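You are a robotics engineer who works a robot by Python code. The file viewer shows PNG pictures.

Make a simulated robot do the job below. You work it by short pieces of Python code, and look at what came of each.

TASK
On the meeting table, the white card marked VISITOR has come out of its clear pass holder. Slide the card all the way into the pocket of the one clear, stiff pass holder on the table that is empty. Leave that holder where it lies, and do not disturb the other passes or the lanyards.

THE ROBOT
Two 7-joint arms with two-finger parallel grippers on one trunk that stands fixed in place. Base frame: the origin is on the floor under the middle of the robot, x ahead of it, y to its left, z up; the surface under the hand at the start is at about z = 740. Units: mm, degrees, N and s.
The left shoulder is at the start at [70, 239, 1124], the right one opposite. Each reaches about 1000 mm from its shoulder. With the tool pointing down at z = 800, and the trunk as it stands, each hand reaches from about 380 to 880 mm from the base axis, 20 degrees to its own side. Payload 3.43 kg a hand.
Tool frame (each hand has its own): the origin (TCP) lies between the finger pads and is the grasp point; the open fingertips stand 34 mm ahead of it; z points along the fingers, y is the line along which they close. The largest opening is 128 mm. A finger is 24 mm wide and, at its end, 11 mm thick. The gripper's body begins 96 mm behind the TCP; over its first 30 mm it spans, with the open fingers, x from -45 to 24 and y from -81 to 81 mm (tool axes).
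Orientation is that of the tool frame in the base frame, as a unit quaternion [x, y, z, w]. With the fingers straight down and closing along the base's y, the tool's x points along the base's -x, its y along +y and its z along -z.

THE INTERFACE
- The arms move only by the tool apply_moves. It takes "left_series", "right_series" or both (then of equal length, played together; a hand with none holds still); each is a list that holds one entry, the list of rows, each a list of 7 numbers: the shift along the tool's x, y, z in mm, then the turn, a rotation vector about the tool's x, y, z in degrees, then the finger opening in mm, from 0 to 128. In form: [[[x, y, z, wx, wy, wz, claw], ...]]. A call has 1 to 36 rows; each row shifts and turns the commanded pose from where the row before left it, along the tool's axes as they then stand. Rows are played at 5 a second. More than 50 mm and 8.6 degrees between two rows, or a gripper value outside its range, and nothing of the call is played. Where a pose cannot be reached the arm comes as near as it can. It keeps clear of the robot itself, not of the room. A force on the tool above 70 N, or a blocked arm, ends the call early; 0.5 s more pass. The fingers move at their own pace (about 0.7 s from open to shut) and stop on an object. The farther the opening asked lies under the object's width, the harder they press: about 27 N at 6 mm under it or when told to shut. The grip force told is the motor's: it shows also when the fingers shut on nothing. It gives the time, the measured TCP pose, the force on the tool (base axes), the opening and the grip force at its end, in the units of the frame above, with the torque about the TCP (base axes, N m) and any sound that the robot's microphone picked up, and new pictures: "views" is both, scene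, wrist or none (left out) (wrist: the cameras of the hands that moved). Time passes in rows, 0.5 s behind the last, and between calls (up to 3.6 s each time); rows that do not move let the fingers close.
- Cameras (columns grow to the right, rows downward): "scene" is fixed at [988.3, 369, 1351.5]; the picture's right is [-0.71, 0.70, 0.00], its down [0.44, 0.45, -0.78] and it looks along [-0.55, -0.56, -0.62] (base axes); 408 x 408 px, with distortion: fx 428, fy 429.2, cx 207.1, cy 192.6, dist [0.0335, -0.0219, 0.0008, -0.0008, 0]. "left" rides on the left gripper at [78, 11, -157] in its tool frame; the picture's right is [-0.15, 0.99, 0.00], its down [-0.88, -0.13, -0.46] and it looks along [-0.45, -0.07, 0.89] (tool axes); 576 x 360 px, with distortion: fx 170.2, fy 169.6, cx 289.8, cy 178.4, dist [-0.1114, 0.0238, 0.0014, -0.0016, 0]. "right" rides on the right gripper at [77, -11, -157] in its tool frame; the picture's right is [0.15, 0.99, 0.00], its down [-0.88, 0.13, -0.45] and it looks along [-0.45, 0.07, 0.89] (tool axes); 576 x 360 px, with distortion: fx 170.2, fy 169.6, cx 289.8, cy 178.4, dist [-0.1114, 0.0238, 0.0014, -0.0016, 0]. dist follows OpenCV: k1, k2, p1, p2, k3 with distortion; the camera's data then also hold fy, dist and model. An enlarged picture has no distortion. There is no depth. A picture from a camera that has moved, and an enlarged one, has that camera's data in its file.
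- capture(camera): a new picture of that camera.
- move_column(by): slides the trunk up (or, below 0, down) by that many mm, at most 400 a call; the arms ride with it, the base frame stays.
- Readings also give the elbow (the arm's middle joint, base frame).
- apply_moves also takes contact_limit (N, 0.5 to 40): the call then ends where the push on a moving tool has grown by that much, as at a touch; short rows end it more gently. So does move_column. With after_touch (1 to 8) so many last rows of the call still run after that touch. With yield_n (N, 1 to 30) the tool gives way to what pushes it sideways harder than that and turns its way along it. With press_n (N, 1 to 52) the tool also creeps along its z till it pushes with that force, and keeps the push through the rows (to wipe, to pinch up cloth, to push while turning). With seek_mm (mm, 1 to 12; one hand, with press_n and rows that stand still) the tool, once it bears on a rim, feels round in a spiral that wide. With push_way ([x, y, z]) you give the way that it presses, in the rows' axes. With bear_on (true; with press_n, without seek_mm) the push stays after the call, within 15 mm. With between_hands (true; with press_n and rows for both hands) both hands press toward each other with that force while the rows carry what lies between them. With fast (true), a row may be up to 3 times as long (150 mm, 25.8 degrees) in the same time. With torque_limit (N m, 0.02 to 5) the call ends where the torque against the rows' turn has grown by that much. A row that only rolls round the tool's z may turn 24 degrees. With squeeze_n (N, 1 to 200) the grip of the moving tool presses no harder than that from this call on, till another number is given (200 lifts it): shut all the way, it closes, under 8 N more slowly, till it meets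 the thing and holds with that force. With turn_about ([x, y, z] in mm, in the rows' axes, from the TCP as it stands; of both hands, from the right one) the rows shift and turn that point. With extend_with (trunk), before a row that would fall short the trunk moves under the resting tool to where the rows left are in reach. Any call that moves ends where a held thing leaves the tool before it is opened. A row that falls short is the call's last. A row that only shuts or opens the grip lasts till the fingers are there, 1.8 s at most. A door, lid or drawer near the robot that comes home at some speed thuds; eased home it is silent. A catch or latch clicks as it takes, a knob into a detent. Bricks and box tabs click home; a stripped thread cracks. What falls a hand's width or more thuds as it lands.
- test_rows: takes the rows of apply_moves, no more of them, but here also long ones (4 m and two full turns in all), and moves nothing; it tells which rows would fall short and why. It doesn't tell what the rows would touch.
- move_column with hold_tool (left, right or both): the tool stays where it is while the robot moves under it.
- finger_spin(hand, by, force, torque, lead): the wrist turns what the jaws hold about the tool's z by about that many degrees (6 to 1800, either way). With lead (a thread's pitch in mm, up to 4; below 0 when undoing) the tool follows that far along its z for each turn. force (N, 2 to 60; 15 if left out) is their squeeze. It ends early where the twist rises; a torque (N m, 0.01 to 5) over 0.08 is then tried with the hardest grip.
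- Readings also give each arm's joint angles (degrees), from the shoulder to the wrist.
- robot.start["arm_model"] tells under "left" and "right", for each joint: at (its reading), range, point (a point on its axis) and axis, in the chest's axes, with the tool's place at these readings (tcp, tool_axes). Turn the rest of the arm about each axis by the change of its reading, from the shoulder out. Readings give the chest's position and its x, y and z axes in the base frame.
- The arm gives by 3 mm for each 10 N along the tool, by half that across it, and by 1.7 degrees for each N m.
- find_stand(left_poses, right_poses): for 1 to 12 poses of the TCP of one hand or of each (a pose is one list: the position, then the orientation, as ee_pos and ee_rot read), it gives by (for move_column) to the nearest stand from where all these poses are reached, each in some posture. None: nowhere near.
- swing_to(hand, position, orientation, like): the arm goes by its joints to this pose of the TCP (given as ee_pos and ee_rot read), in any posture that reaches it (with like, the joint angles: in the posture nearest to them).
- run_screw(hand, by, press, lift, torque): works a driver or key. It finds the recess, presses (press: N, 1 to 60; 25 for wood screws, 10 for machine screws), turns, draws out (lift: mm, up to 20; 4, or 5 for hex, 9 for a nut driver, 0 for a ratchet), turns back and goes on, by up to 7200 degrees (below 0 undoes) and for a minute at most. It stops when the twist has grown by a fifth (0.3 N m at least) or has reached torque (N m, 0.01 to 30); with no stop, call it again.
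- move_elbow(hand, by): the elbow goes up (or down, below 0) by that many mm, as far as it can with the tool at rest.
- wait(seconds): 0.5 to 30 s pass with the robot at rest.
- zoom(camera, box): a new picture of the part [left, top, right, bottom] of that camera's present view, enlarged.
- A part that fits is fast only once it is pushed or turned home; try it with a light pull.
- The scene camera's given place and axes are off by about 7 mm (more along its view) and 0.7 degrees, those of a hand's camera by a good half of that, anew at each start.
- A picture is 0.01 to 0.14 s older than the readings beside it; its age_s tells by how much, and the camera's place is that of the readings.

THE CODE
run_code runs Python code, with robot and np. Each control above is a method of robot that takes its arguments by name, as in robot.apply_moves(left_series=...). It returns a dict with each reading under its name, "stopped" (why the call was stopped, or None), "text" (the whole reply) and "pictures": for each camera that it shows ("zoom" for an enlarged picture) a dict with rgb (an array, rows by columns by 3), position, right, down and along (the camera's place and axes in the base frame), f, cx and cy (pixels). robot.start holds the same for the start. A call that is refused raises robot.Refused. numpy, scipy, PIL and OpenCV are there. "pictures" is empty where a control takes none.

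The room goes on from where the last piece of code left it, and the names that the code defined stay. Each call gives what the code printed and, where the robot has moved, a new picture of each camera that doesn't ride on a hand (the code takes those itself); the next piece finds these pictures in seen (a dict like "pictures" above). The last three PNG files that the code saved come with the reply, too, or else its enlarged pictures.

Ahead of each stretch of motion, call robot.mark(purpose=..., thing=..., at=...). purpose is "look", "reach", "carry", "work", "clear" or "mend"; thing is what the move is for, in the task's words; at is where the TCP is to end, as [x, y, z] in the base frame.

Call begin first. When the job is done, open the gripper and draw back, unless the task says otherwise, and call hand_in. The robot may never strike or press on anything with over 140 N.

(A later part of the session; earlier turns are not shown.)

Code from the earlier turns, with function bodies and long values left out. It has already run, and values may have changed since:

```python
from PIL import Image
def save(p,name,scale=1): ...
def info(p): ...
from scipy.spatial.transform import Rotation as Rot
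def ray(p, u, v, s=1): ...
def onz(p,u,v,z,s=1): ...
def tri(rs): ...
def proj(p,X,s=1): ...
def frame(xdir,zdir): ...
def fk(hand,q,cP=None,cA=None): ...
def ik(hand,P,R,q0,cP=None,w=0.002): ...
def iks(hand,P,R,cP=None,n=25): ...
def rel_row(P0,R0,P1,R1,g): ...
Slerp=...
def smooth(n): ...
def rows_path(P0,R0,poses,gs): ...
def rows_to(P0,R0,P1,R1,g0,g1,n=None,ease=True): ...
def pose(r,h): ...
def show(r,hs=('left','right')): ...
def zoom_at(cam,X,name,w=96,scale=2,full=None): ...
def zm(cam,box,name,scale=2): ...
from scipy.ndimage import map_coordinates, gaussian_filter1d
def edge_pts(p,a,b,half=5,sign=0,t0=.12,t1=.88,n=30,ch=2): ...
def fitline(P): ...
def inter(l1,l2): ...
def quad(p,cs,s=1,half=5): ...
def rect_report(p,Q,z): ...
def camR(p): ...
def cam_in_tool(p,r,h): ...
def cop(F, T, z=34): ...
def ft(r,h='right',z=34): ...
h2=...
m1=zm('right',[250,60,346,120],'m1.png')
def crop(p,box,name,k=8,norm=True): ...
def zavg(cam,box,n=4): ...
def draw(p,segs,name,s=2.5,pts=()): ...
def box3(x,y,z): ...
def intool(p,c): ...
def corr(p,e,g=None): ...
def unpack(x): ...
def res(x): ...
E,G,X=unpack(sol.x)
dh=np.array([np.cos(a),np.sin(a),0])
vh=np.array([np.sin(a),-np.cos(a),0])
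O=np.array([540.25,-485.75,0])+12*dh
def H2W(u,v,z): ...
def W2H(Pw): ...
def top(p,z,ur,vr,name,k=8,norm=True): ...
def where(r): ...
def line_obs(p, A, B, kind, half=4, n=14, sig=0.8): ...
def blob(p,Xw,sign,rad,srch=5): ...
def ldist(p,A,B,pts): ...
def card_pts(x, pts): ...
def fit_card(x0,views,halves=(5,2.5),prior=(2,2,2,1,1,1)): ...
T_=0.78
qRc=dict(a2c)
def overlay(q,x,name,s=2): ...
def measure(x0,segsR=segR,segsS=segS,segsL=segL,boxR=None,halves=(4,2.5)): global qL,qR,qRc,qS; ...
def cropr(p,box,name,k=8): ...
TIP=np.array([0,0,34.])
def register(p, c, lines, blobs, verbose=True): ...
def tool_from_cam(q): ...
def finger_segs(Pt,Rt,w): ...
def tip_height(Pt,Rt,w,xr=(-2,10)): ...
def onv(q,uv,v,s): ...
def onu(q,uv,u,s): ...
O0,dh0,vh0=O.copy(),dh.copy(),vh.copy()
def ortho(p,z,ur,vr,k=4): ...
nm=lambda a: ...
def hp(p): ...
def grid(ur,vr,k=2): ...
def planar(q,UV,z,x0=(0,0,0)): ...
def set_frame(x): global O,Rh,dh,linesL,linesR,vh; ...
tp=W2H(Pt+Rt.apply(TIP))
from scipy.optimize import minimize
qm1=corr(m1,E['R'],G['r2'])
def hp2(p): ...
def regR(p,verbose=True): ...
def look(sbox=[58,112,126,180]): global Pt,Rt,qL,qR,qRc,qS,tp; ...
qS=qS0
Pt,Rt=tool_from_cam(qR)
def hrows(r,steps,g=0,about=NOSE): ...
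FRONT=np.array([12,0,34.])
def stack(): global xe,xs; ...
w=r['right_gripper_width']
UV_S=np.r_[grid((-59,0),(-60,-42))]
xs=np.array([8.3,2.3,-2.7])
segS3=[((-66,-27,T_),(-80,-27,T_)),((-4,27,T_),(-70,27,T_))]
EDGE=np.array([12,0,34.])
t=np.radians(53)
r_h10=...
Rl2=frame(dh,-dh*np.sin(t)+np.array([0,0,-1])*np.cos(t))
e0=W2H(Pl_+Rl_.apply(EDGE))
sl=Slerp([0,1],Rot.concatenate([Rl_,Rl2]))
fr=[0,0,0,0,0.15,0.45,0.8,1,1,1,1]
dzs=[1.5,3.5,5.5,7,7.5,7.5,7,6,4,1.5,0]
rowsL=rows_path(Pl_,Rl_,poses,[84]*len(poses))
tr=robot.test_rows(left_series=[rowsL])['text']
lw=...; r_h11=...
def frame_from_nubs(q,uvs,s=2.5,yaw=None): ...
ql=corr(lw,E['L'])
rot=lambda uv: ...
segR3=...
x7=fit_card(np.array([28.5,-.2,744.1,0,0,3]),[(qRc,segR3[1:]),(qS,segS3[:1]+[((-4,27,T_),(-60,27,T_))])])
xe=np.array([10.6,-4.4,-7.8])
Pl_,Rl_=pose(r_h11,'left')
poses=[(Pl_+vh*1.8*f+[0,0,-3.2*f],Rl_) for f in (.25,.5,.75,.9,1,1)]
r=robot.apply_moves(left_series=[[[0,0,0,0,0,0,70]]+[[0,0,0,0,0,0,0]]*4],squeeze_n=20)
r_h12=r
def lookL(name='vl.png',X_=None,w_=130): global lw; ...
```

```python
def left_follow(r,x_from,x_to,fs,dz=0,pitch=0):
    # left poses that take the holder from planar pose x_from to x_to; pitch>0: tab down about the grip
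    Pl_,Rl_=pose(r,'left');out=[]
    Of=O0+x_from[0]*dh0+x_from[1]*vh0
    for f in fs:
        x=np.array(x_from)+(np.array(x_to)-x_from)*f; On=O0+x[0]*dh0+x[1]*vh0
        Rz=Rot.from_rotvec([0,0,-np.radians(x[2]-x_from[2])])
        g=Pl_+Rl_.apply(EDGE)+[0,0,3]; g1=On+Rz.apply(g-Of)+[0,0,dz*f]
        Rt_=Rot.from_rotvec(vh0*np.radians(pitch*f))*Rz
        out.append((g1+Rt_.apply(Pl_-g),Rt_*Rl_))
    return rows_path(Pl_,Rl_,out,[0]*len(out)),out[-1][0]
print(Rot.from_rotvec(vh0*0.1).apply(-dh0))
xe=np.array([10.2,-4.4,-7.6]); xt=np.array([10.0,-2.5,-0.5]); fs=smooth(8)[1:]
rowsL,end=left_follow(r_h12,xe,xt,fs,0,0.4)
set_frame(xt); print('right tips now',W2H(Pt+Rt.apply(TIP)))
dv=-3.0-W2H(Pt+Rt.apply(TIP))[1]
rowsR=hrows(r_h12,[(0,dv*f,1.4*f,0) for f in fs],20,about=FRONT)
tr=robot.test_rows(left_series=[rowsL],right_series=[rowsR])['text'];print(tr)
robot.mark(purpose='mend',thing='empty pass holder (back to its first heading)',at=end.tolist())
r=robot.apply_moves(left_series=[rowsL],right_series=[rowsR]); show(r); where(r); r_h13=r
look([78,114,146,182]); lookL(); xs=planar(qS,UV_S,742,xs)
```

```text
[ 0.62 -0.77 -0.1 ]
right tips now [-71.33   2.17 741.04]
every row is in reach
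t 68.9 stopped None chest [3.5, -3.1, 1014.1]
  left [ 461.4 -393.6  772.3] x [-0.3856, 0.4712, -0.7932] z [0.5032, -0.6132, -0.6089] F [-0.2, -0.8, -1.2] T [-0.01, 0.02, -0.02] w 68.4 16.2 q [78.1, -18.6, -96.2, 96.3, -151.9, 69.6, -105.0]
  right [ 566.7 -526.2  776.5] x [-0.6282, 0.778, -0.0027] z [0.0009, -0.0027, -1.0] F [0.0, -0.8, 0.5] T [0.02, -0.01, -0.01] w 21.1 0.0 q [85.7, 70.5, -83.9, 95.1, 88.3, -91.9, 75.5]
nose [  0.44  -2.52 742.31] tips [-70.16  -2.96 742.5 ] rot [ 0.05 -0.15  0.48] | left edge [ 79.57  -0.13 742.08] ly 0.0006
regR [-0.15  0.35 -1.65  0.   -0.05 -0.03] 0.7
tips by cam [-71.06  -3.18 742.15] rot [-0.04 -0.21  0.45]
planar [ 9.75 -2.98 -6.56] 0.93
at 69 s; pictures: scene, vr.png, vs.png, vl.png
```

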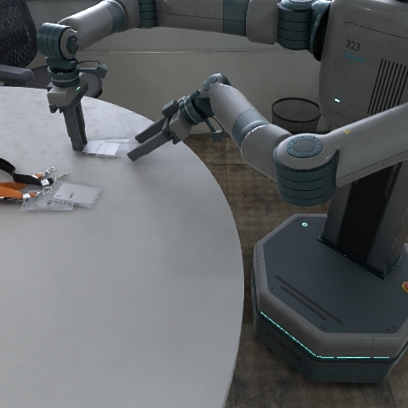

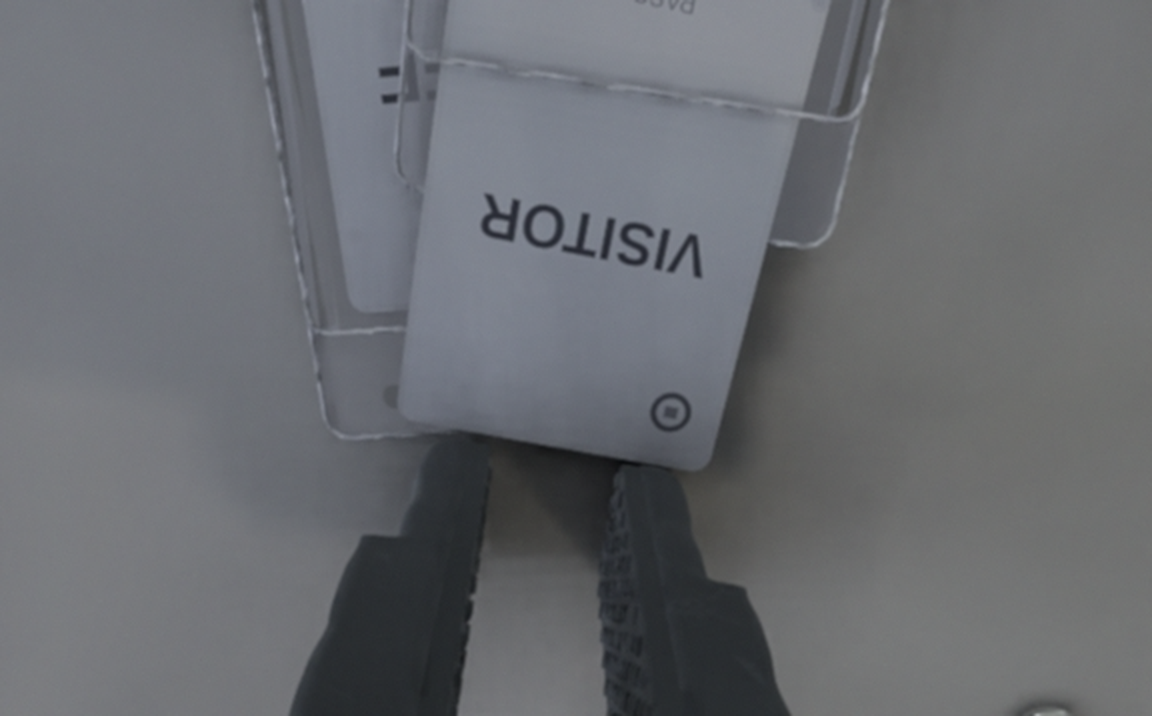

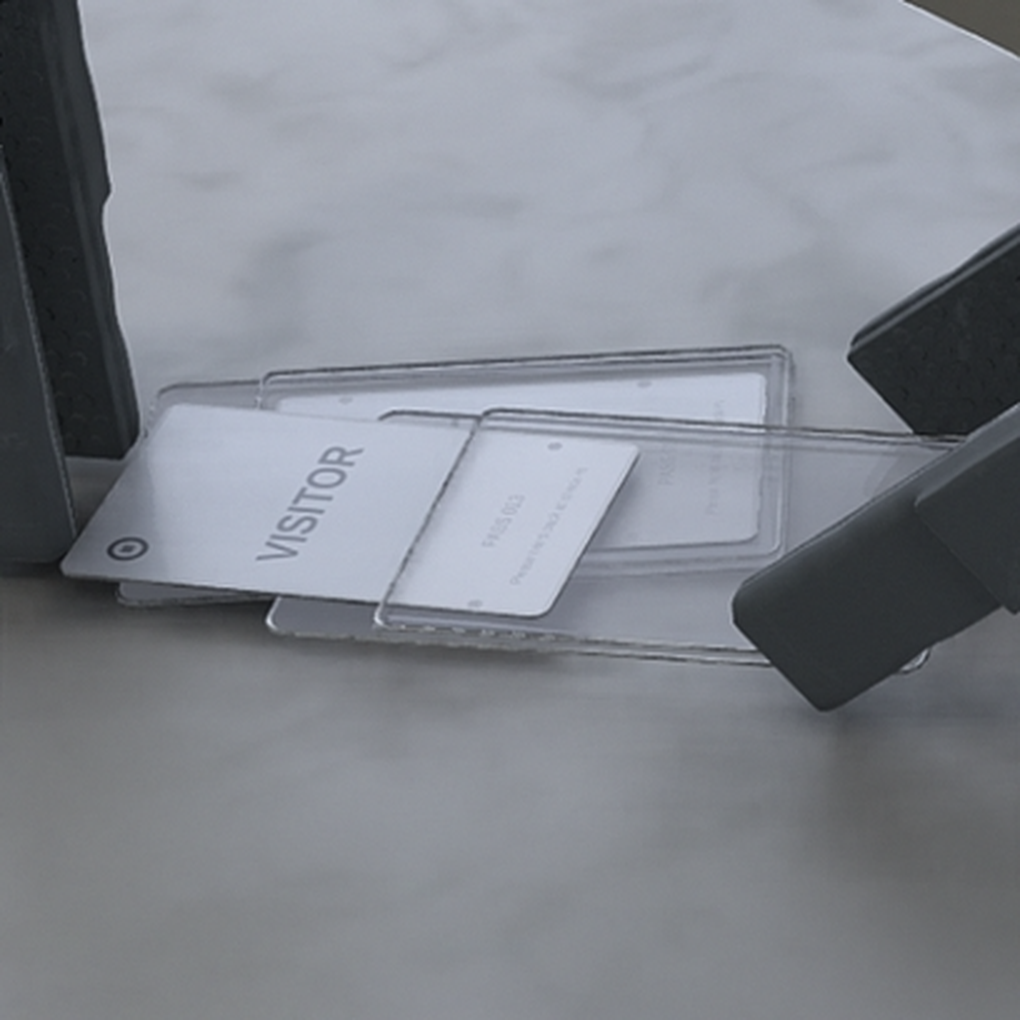

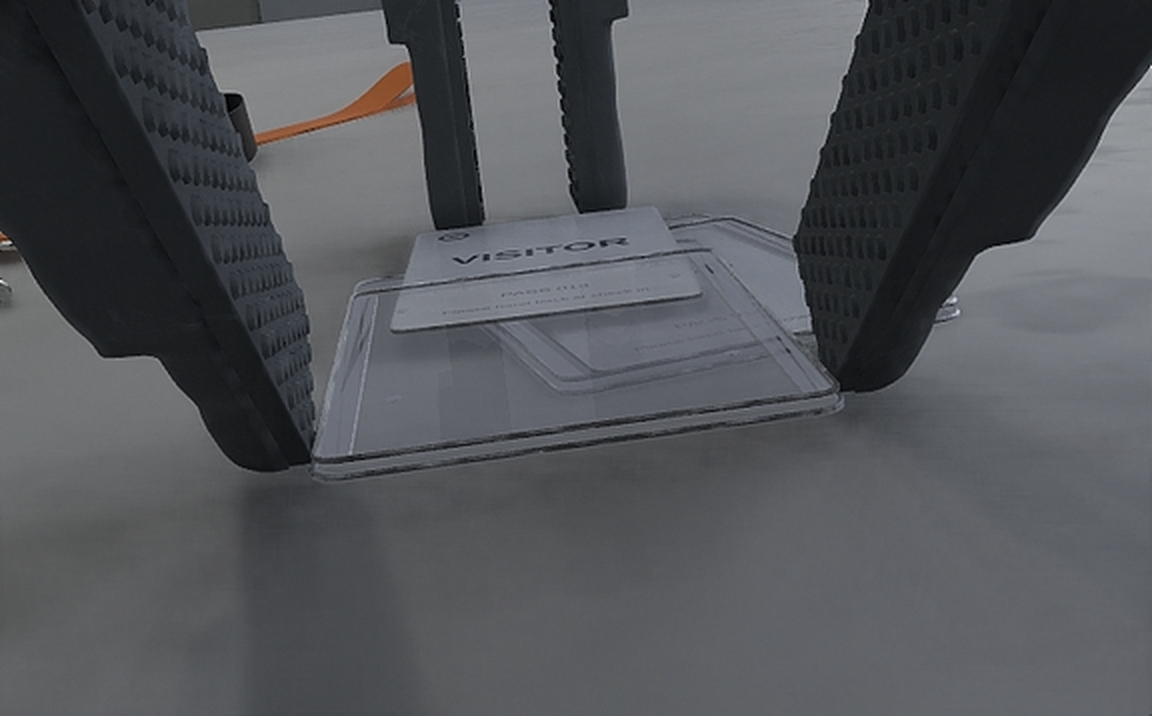

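```python
def Wp(x,UV,z):
    a=np.radians(x[2]);u=x[0]+UV[:,0]*np.cos(a)-UV[:,1]*np.sin(a);v=x[1]+UV[:,0]*np.sin(a)+UV[:,1]*np.cos(a)
    return O0+u[:,None]*dh0+v[:,None]*vh0+np.array([0,0,1.])*np.reshape(z,(-1,1))
UV_SR=grid((-30,18),(-62,-43),3); qh2=corr(h2,E['R'],G['r2'])
def regR_staff(p):
    W0=Wp((0,0,0),UV_SR,742.3);W1=Wp(xs,UV_SR,742.3)
    def samp(im,q,W):
        uv=proj(q,W);s=np.clip(map_coordinates(im,[uv[:,1],uv[:,0]],order=1),-10,20);return (s-s.mean())/s.std()
    ref=samp(hp2(m1),qm1,W0);im=hp2(p);sig=np.array([.8,.8,.8,.12,.12,.12]);mu=np.array([0,0,-.8,0,0,0])
    f=lambda g:-np.mean(ref*samp(im,corr(p,E['R'],mu+g*sig),W1))+0.002*np.sum(g**2)
    g0=min((np.r_[vh0*a,0,0,0] for a in np.arange(-3,3.1,.25)),key=f)
    s=minimize(f,g0,method='BFGS',options=dict(eps=.02,maxiter=60)); return corr(p,E['R'],mu+s.x*sig),-s.fun
def refine_frame():
    # lateral place of the holder from the right camera registered on the STAFF pass
    global xe
    q,sc_=regR_staff(zoom_at('right',Wp(xs,np.array([[-6,-35.]]),742)[0],None,104))
    P2,R2=tool_from_cam(q); m=np.array([50,0,34.]); d=(P2+R2.apply(m))-(Pt+Rt.apply(m)); print('staff reg',round(sc_,2),'dv',round(d@vh0,2))
    xe=np.array([(O-O0)@dh0,(O-O0)@vh0+d@vh0,np.degrees(np.arctan2(dh@vh0,dh@dh0))]); set_frame(xe); print('frame',xe)
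xe=frame_from_nubs(qS,[(555,446),(475,604)],yaw=-0.5); print(xe); set_frame(xe); look([70,112,138,180]); refine_frame(); look([70,112,138,180])
segS4=[((-66,-27,T_),(-80,-27,T_)),((-32,27,T_),(-80,27,T_))]
x8=fit_card(np.array([28.7,-.4,744.1,0,0,2.7]),[(qRc,segR3[1:]),(qS,segS4)]); tip_height(Pt,Rt,w,(4,9))
```

```text
nubs [[ 24.48 -28.63]
 [ 25.    20.22]] 48.85921856935861 -0.6150968383595101
[ 9.74 -4.08 -0.5 ]
regR [-1.15 -0.87 -1.59 -0.   -0.04 -0.02] 0.72
tips by cam [-71.13  -3.19 742.21] rot [-0.03 -0.21  0.45]
staff reg 0.89 dv 1.81
frame [ 9.74 -2.27 -0.5 ]
regR [ 0.13  0.32 -1.66  0.   -0.06 -0.03] 0.7
tips by cam [-71.04  -3.19 742.15] rot [-0.05 -0.23  0.45]
card nose u,v,z [ 29.23  -0.95 744.61] roll,pitch,yaw [0.05 0.13 2.13] res [-0.54, 0.41, -0.0, 0.04, 0.07]
tip z scene 743.89 left 744.17
at 69 s; pictures: vr.png, vl.png, vs.png
```

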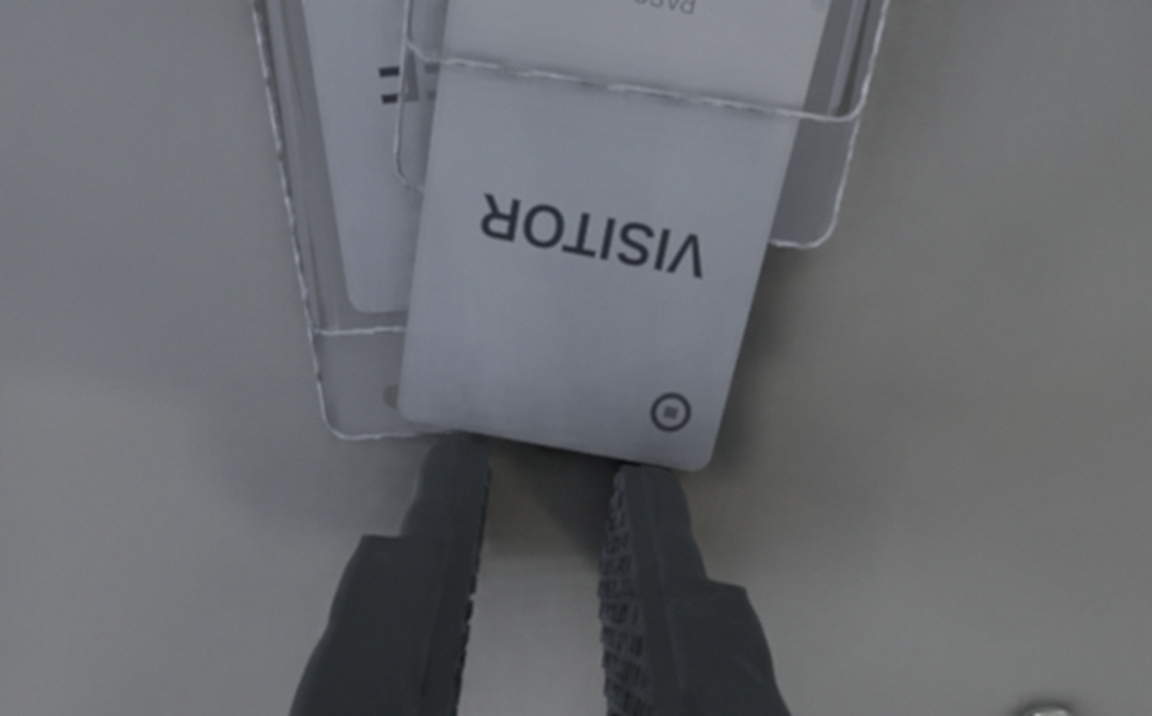

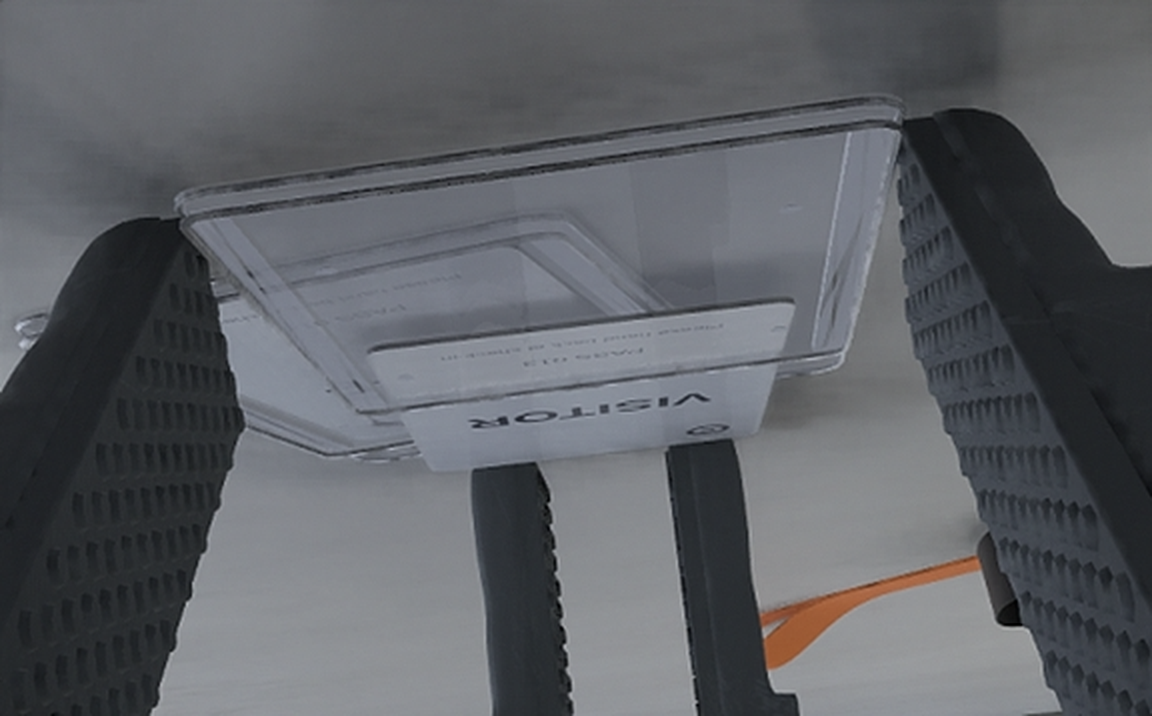

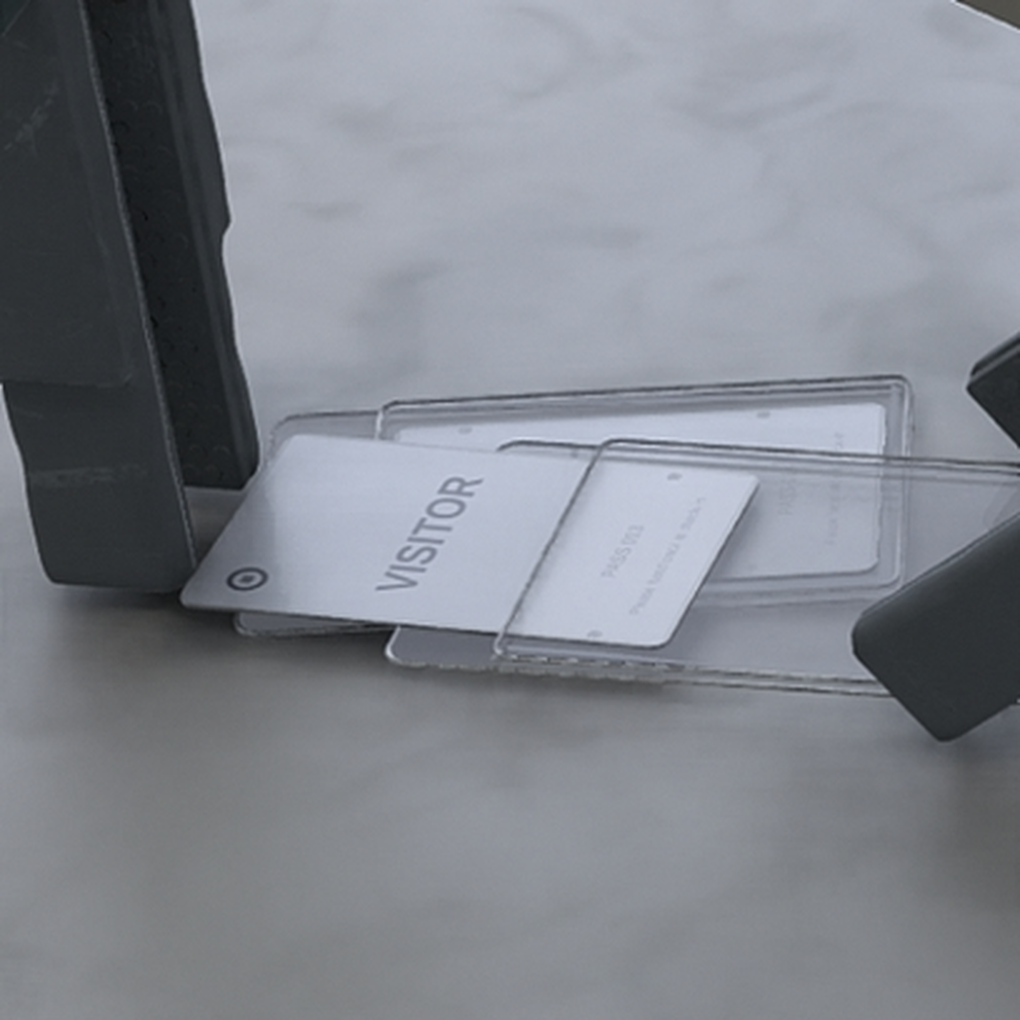

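```python
xt=np.array([0.0,-2.3,-0.5]); n=16; fs=np.arange(1,n+1)/n
rowsL,end=left_follow(r_h13,xe,xt,fs,0,0)
rowsR=hrows(r_h13,[(9*f,3.0*max(0,(f-.15)/.85),0,0,-0.4*f) for f in fs],20,about=FRONT)
robot.mark(purpose='work',thing='VISITOR card into the empty pass holder',at=(O0-12*dh0+[0,0,778.5]).tolist())
r=robot.apply_moves(left_series=[rowsL],right_series=[rowsR],contact_limit=12); show(r); ft(r); r_h14=r
def frame_from_left(r):
    Pl_,Rl_=pose(r,'left');e=Pl_+Rl_.apply(EDGE)-O0; return np.array([e@dh0-79.5,e@vh0+0.8,-0.5])
xe=frame_from_left(r); print(xe); set_frame(xe); where(r); look([70,112,138,180]); lookL(w_=100)
```

```text
t 72.2 stopped None chest [3.5, -3.1, 1014.1]
  left [ 468.  -399.7  772.5] x [-0.3849, 0.4723, -0.793] z [0.5003, -0.6153, -0.6093] F [-2.5, 3.0, 0.2] T [0.07, 0.08, 0.02] w 68.4 16.3 q [78.3, -19.1, -96.1, 94.4, -151.2, 68.5, -105.8]
  right [ 564.5 -519.   778. ] x [-0.6352, 0.7724, -0.0063] z [0.0046, -0.0044, -1.0] F [2.8, -3.7, 0.4] T [-0.12, -0.08, 0.0] w 21.1 0.1 q [85.6, 70.6, -83.8, 96.5, 88.2, -92.0, 76.5]
   toolF [-4.64 -0.19 -0.37] T [  14.43 -143.5    -0.2 ] cop None
[ 1.19 -1.33 -0.5 ]
nose [ 16.1   -1.32 743.56] tips [-54.5   -1.13 744.  ] rot [-0.04 -0.36 -0.03] | left edge [ 79.5   -0.11 742.27] ly -0.0006
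regR [ 1.61  0.46 -0.58  0.02 -0.03  0.03] 0.64
tips by cam [-55.86  -1.43 742.42] rot [ 0.   -0.22  0.02]
at 72 s; pictures: scene, vr.png, vs.png, vl.png
```

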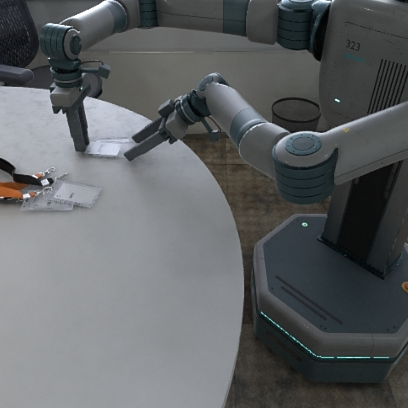

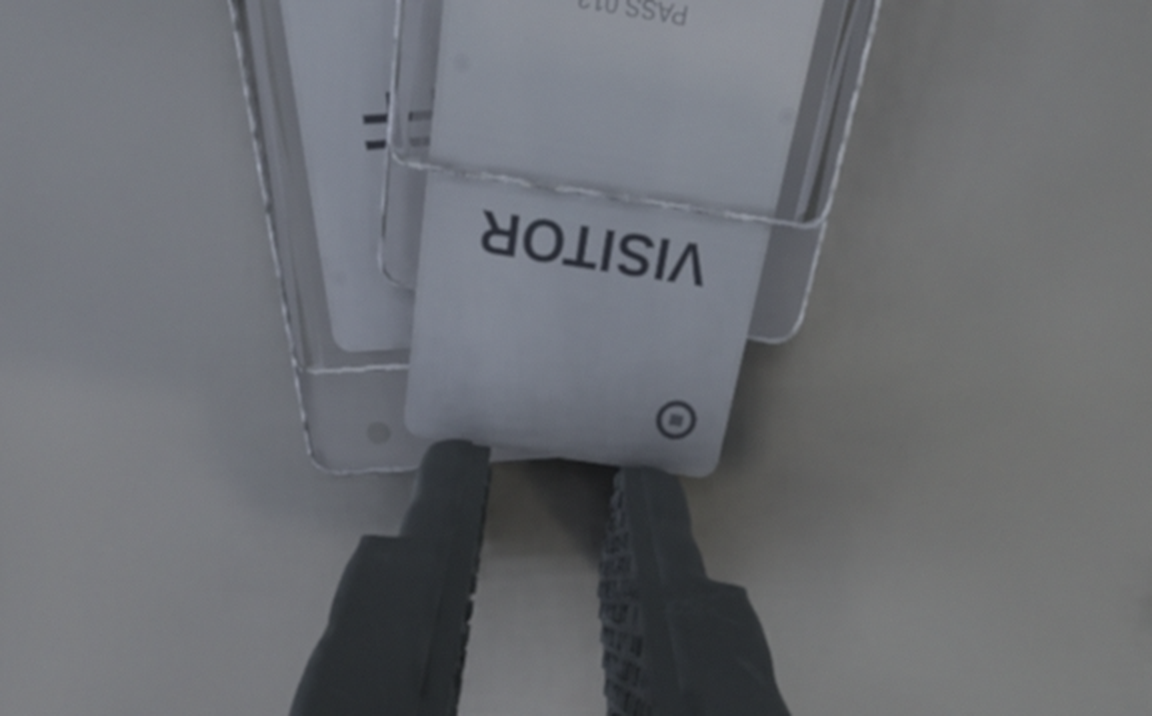

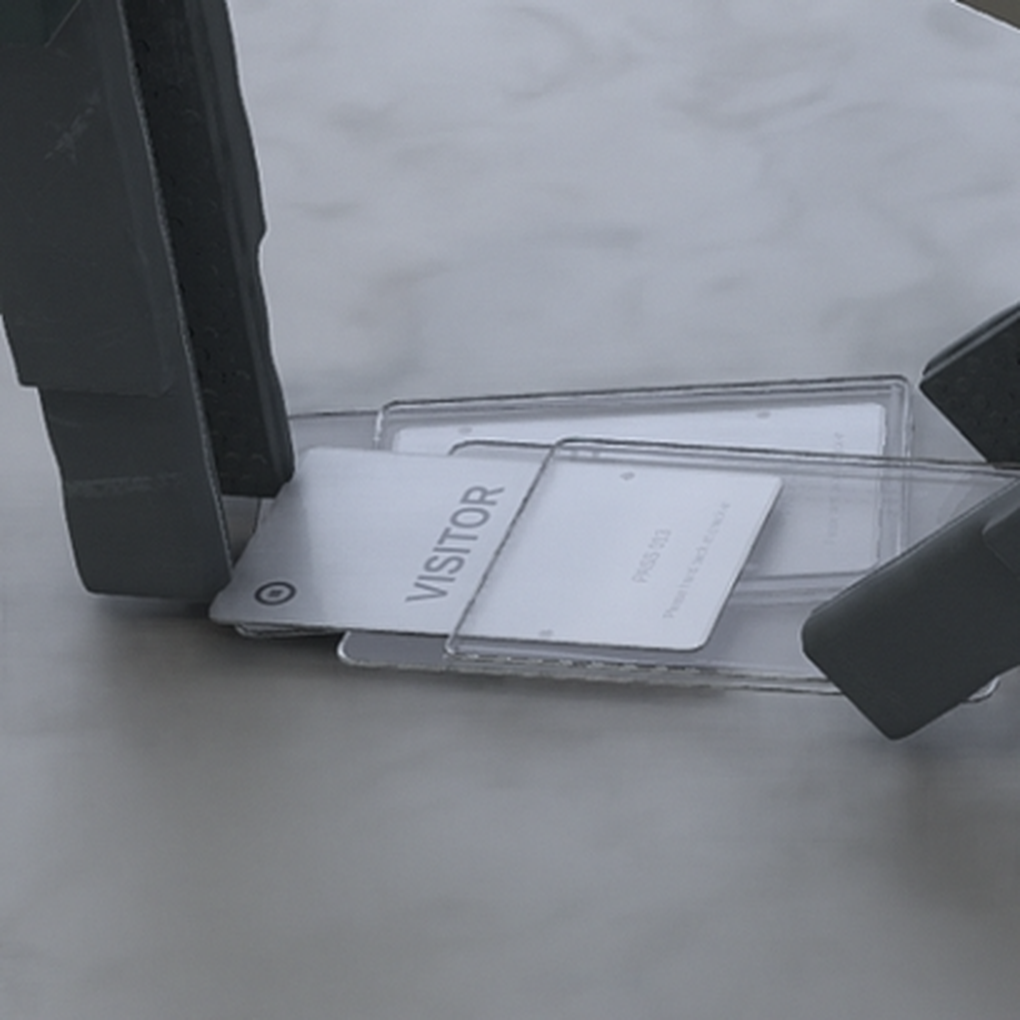

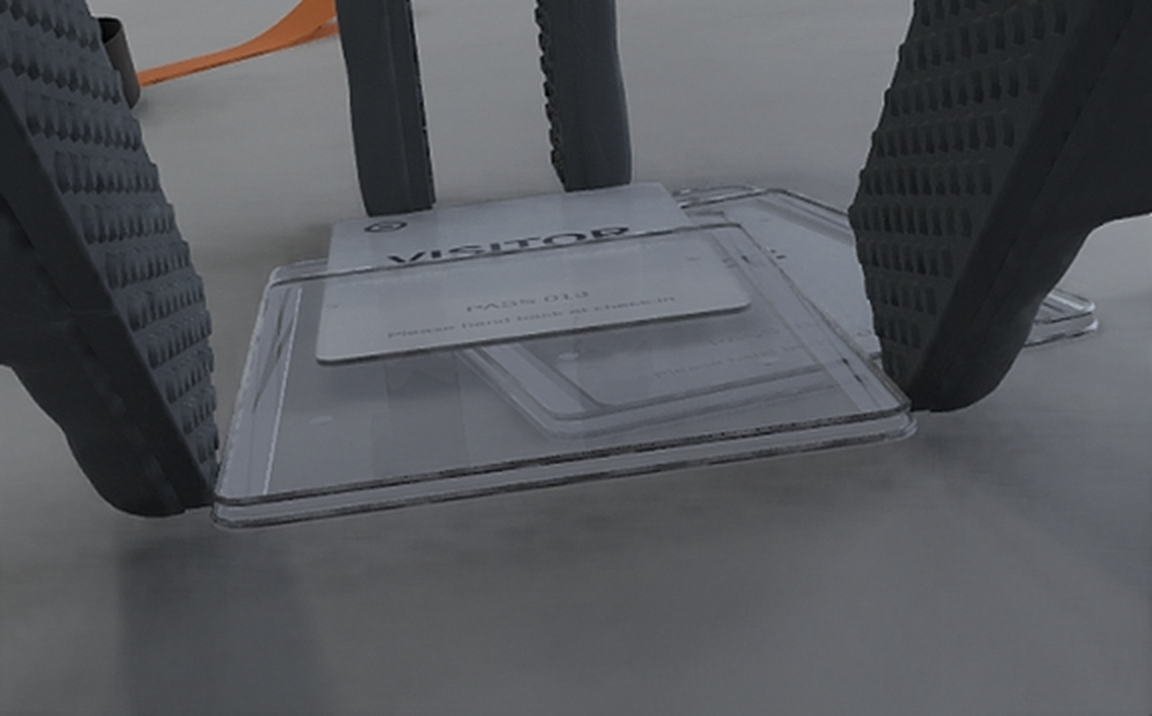

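```python
xe=frame_from_nubs(qS,[(629,476),(546,634)],yaw=-0.5); set_frame(xe); look([70,112,138,180]); refine_frame(); look([70,112,138,180])
segR4=[((-64,-27.1,T_),(-81,-27.1,T_)),((-48,27.1,T_),(-81,27.1,T_)),((-85.7,1,T_),(-85.7,9,T_))]
segS4=[((-70,-27,T_),(-80,-27,T_)),((-46,27,T_),(-78,27,T_)),((-3,27,T_),(-22,27,T_)),((0,-20,T_),(0,20,T_))]
x9=fit_card(np.array([41.6,-.8,744.6,0,0,0]),[(qRc,segR4),(qS,segS4)]); tip_height(Pt,Rt,w,(4,9))
ff=zoom_at('right',Pt+Rt.apply([20,0,34]),None,96); qt=corr(intool(ff,'R'),E['R'])
draw(qt,[(np.array([[11.75,s*(w/2+1.2),34],[11.75,s*(w/2+4),34]]),(255,0,0)) for s in (-1,1)],'k1.png',2.5)
crop(qS,[20,165,150,275],'k2.png',9)
```

```text
nubs [[ 16.55 -27.98]
 [ 16.93  20.91]] 48.895832516010884 -0.4397925327577151
regR [-0.13 -0.51 -0.71 -0.01 -0.01  0.01] 0.64
tips by cam [-56.1   -1.45 742.29] rot [ 0.03 -0.22  0.04]
staff reg 0.89 dv 1.32
frame [ 1.74 -2.08 -0.5 ]
regR [ 0.78  0.35 -0.71  0.   -0.03  0.01] 0.64
tips by cam [-56.    -1.45 742.29] rot [ 0.02 -0.22  0.03]
card nose u,v,z [ 42.26  -1.33 744.27] roll,pitch,yaw [ 0.05  0.01 -0.17] res [-0.28, 0.22, -0.01, 0.07, 0.09, 0.0, -0.09]
tip z scene 743.78 left 743.02
at 72 s; pictures: vs.png, k1.png, k2.png
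```

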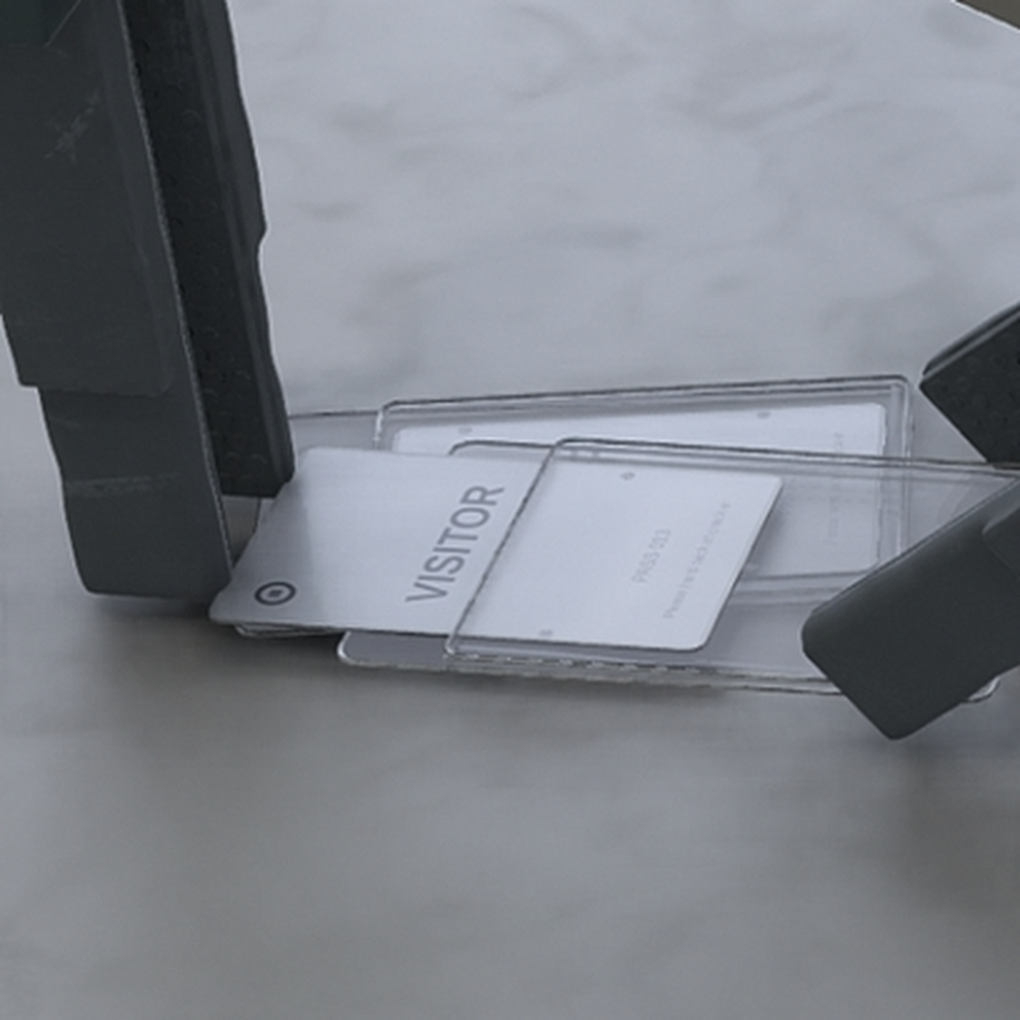

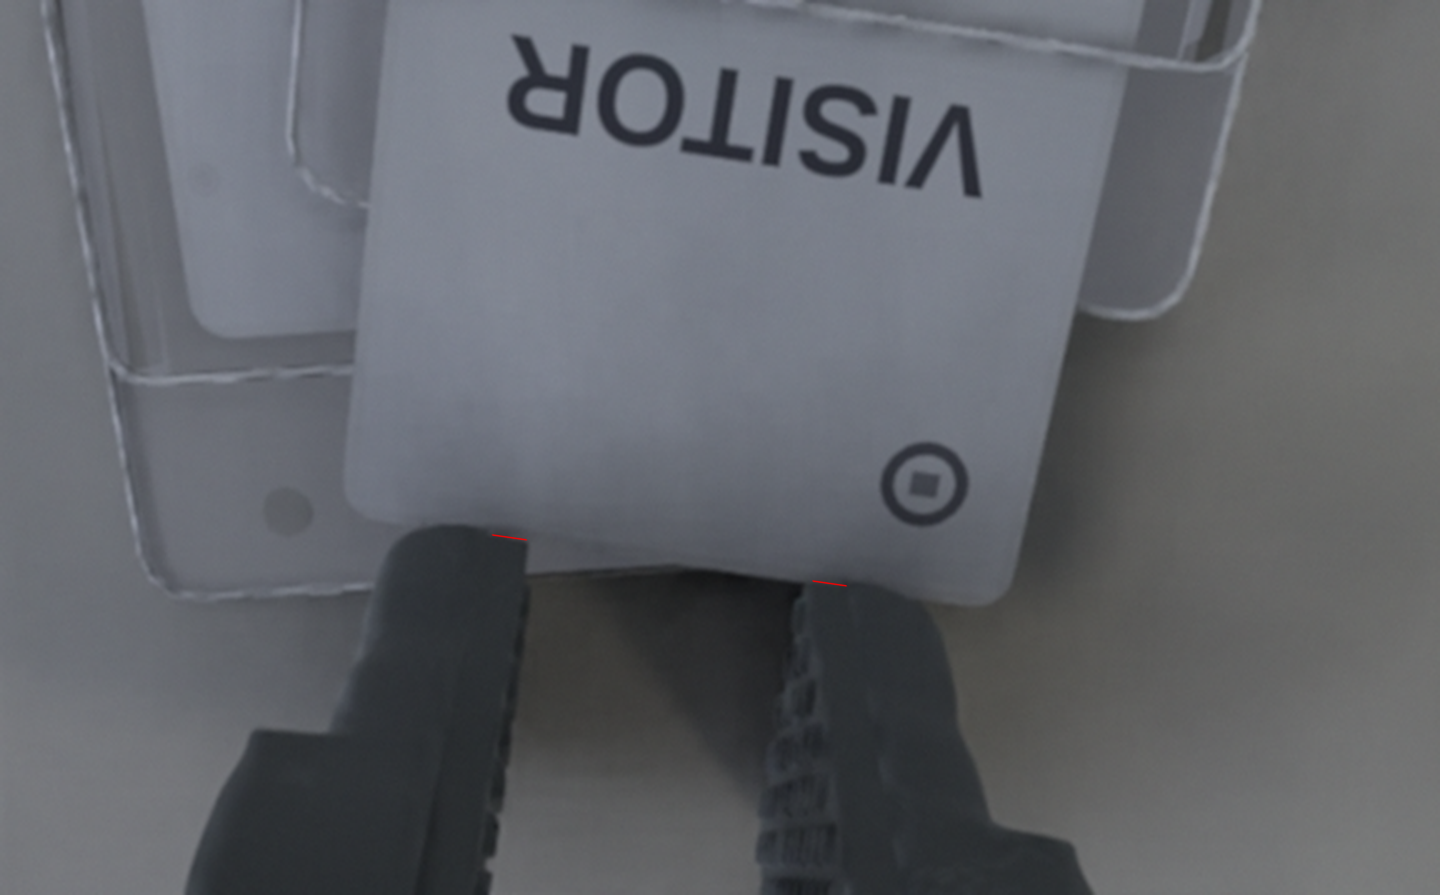

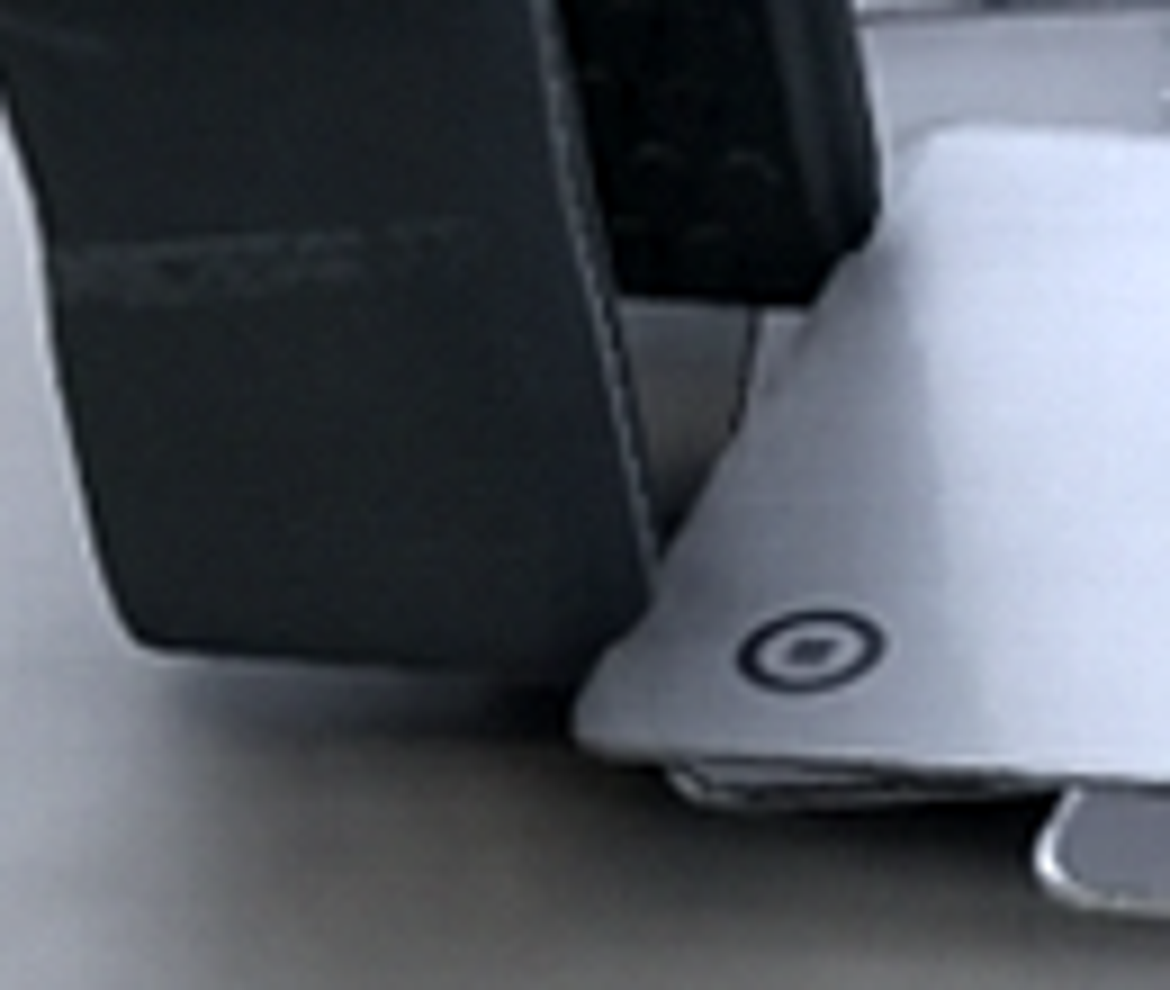

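```python
n=12; fs=np.arange(1,n+1)/n
r=robot.apply_moves(right_series=[hrows(r_h14,[(13*f,0.5*f,0.75*min(1,f/.8),0) for f in fs],20,about=FRONT)],contact_limit=8); show(r); ft(r); r_h15=r
def rel_height(u0):
    segR_=[((-max(u0+22,70),-27.1,T_),(-82,-27.1,T_)),((-min(u0+4,70),27.1,T_),(-81,27.1,T_)),((-85.7,-7,T_),(-85.7,7,T_))]
    segS_=[((-min(u0+4,70),27,T_),(-78,27,T_)),((-3,27,T_),(-(u0-19),27,T_)),((0,-20,T_),(0,10,T_))]
    x=fit_card(np.array([u0,-1.2,744.3,0,0,0]),[(qRc,segR_[1:2]+[((-(u0-12),27.1,T_),(-(u0-3),27.1,T_))]),(qS,segS_)],prior=(2,2,2,.1,.5,1))
    tip_height(Pt,Rt,w,(4,9)); print('card rear bottom',round(x[2]+85*np.radians(x[4]),2),'rear u',round(x[0]-85.6,1)); return x
look([70,112,138,180]); x10=rel_height(tp[0]+12.4+85.6); xs_=planar(qS,grid((-25,40),(-62,-46)),742,xs); lookL(X_=H2W(0,0,745),w_=96)
```

```text
t 75.1 stopped None chest [3.4, -3.1, 1014.1]
  left [ 468.  -399.9  772.5] x [-0.3849, 0.4723, -0.793] z [0.5003, -0.6153, -0.6093] F [-3.1, 2.4, 0.1] T [0.07, 0.07, -0.04] w 68.4 16.0 q [78.3, -19.2, -96.0, 94.4, -151.2, 68.4, -105.8]
  right [ 554.4 -509.4  778.1] x [-0.6352, 0.7724, -0.0063] z [0.0046, -0.0044, -1.0] F [2.9, -2.8, 1.0] T [-0.09, -0.04, -0.01] w 21.1 0.1 q [85.4, 71.1, -83.5, 99.3, 88.3, -92.2, 78.7]
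   toolF [-4.01  0.46 -0.97] T [ 26.33 -94.93   9.76] cop [ 42.53 -43.15]
regR [-1.57  0.34 -0.8  -0.   -0.02  0.  ] 0.53
tips by cam [-42.07  -0.95 743.65] rot [-0.08 -0.32 -0.01]
card nose u,v,z [ 56.03  -1.21 744.55] roll,pitch,yaw [ 0.   -0.1   0.06] res [-0.0, 0.0, -0.0, 0.01, 0.01]
tip z scene 745.0 left 744.82
card rear bottom 744.4 rear u -29.6
planar [ 9.97 -3.12 -6.73] 0.96
at 75 s; pictures: scene, vr.png, vs.png, vl.png
```

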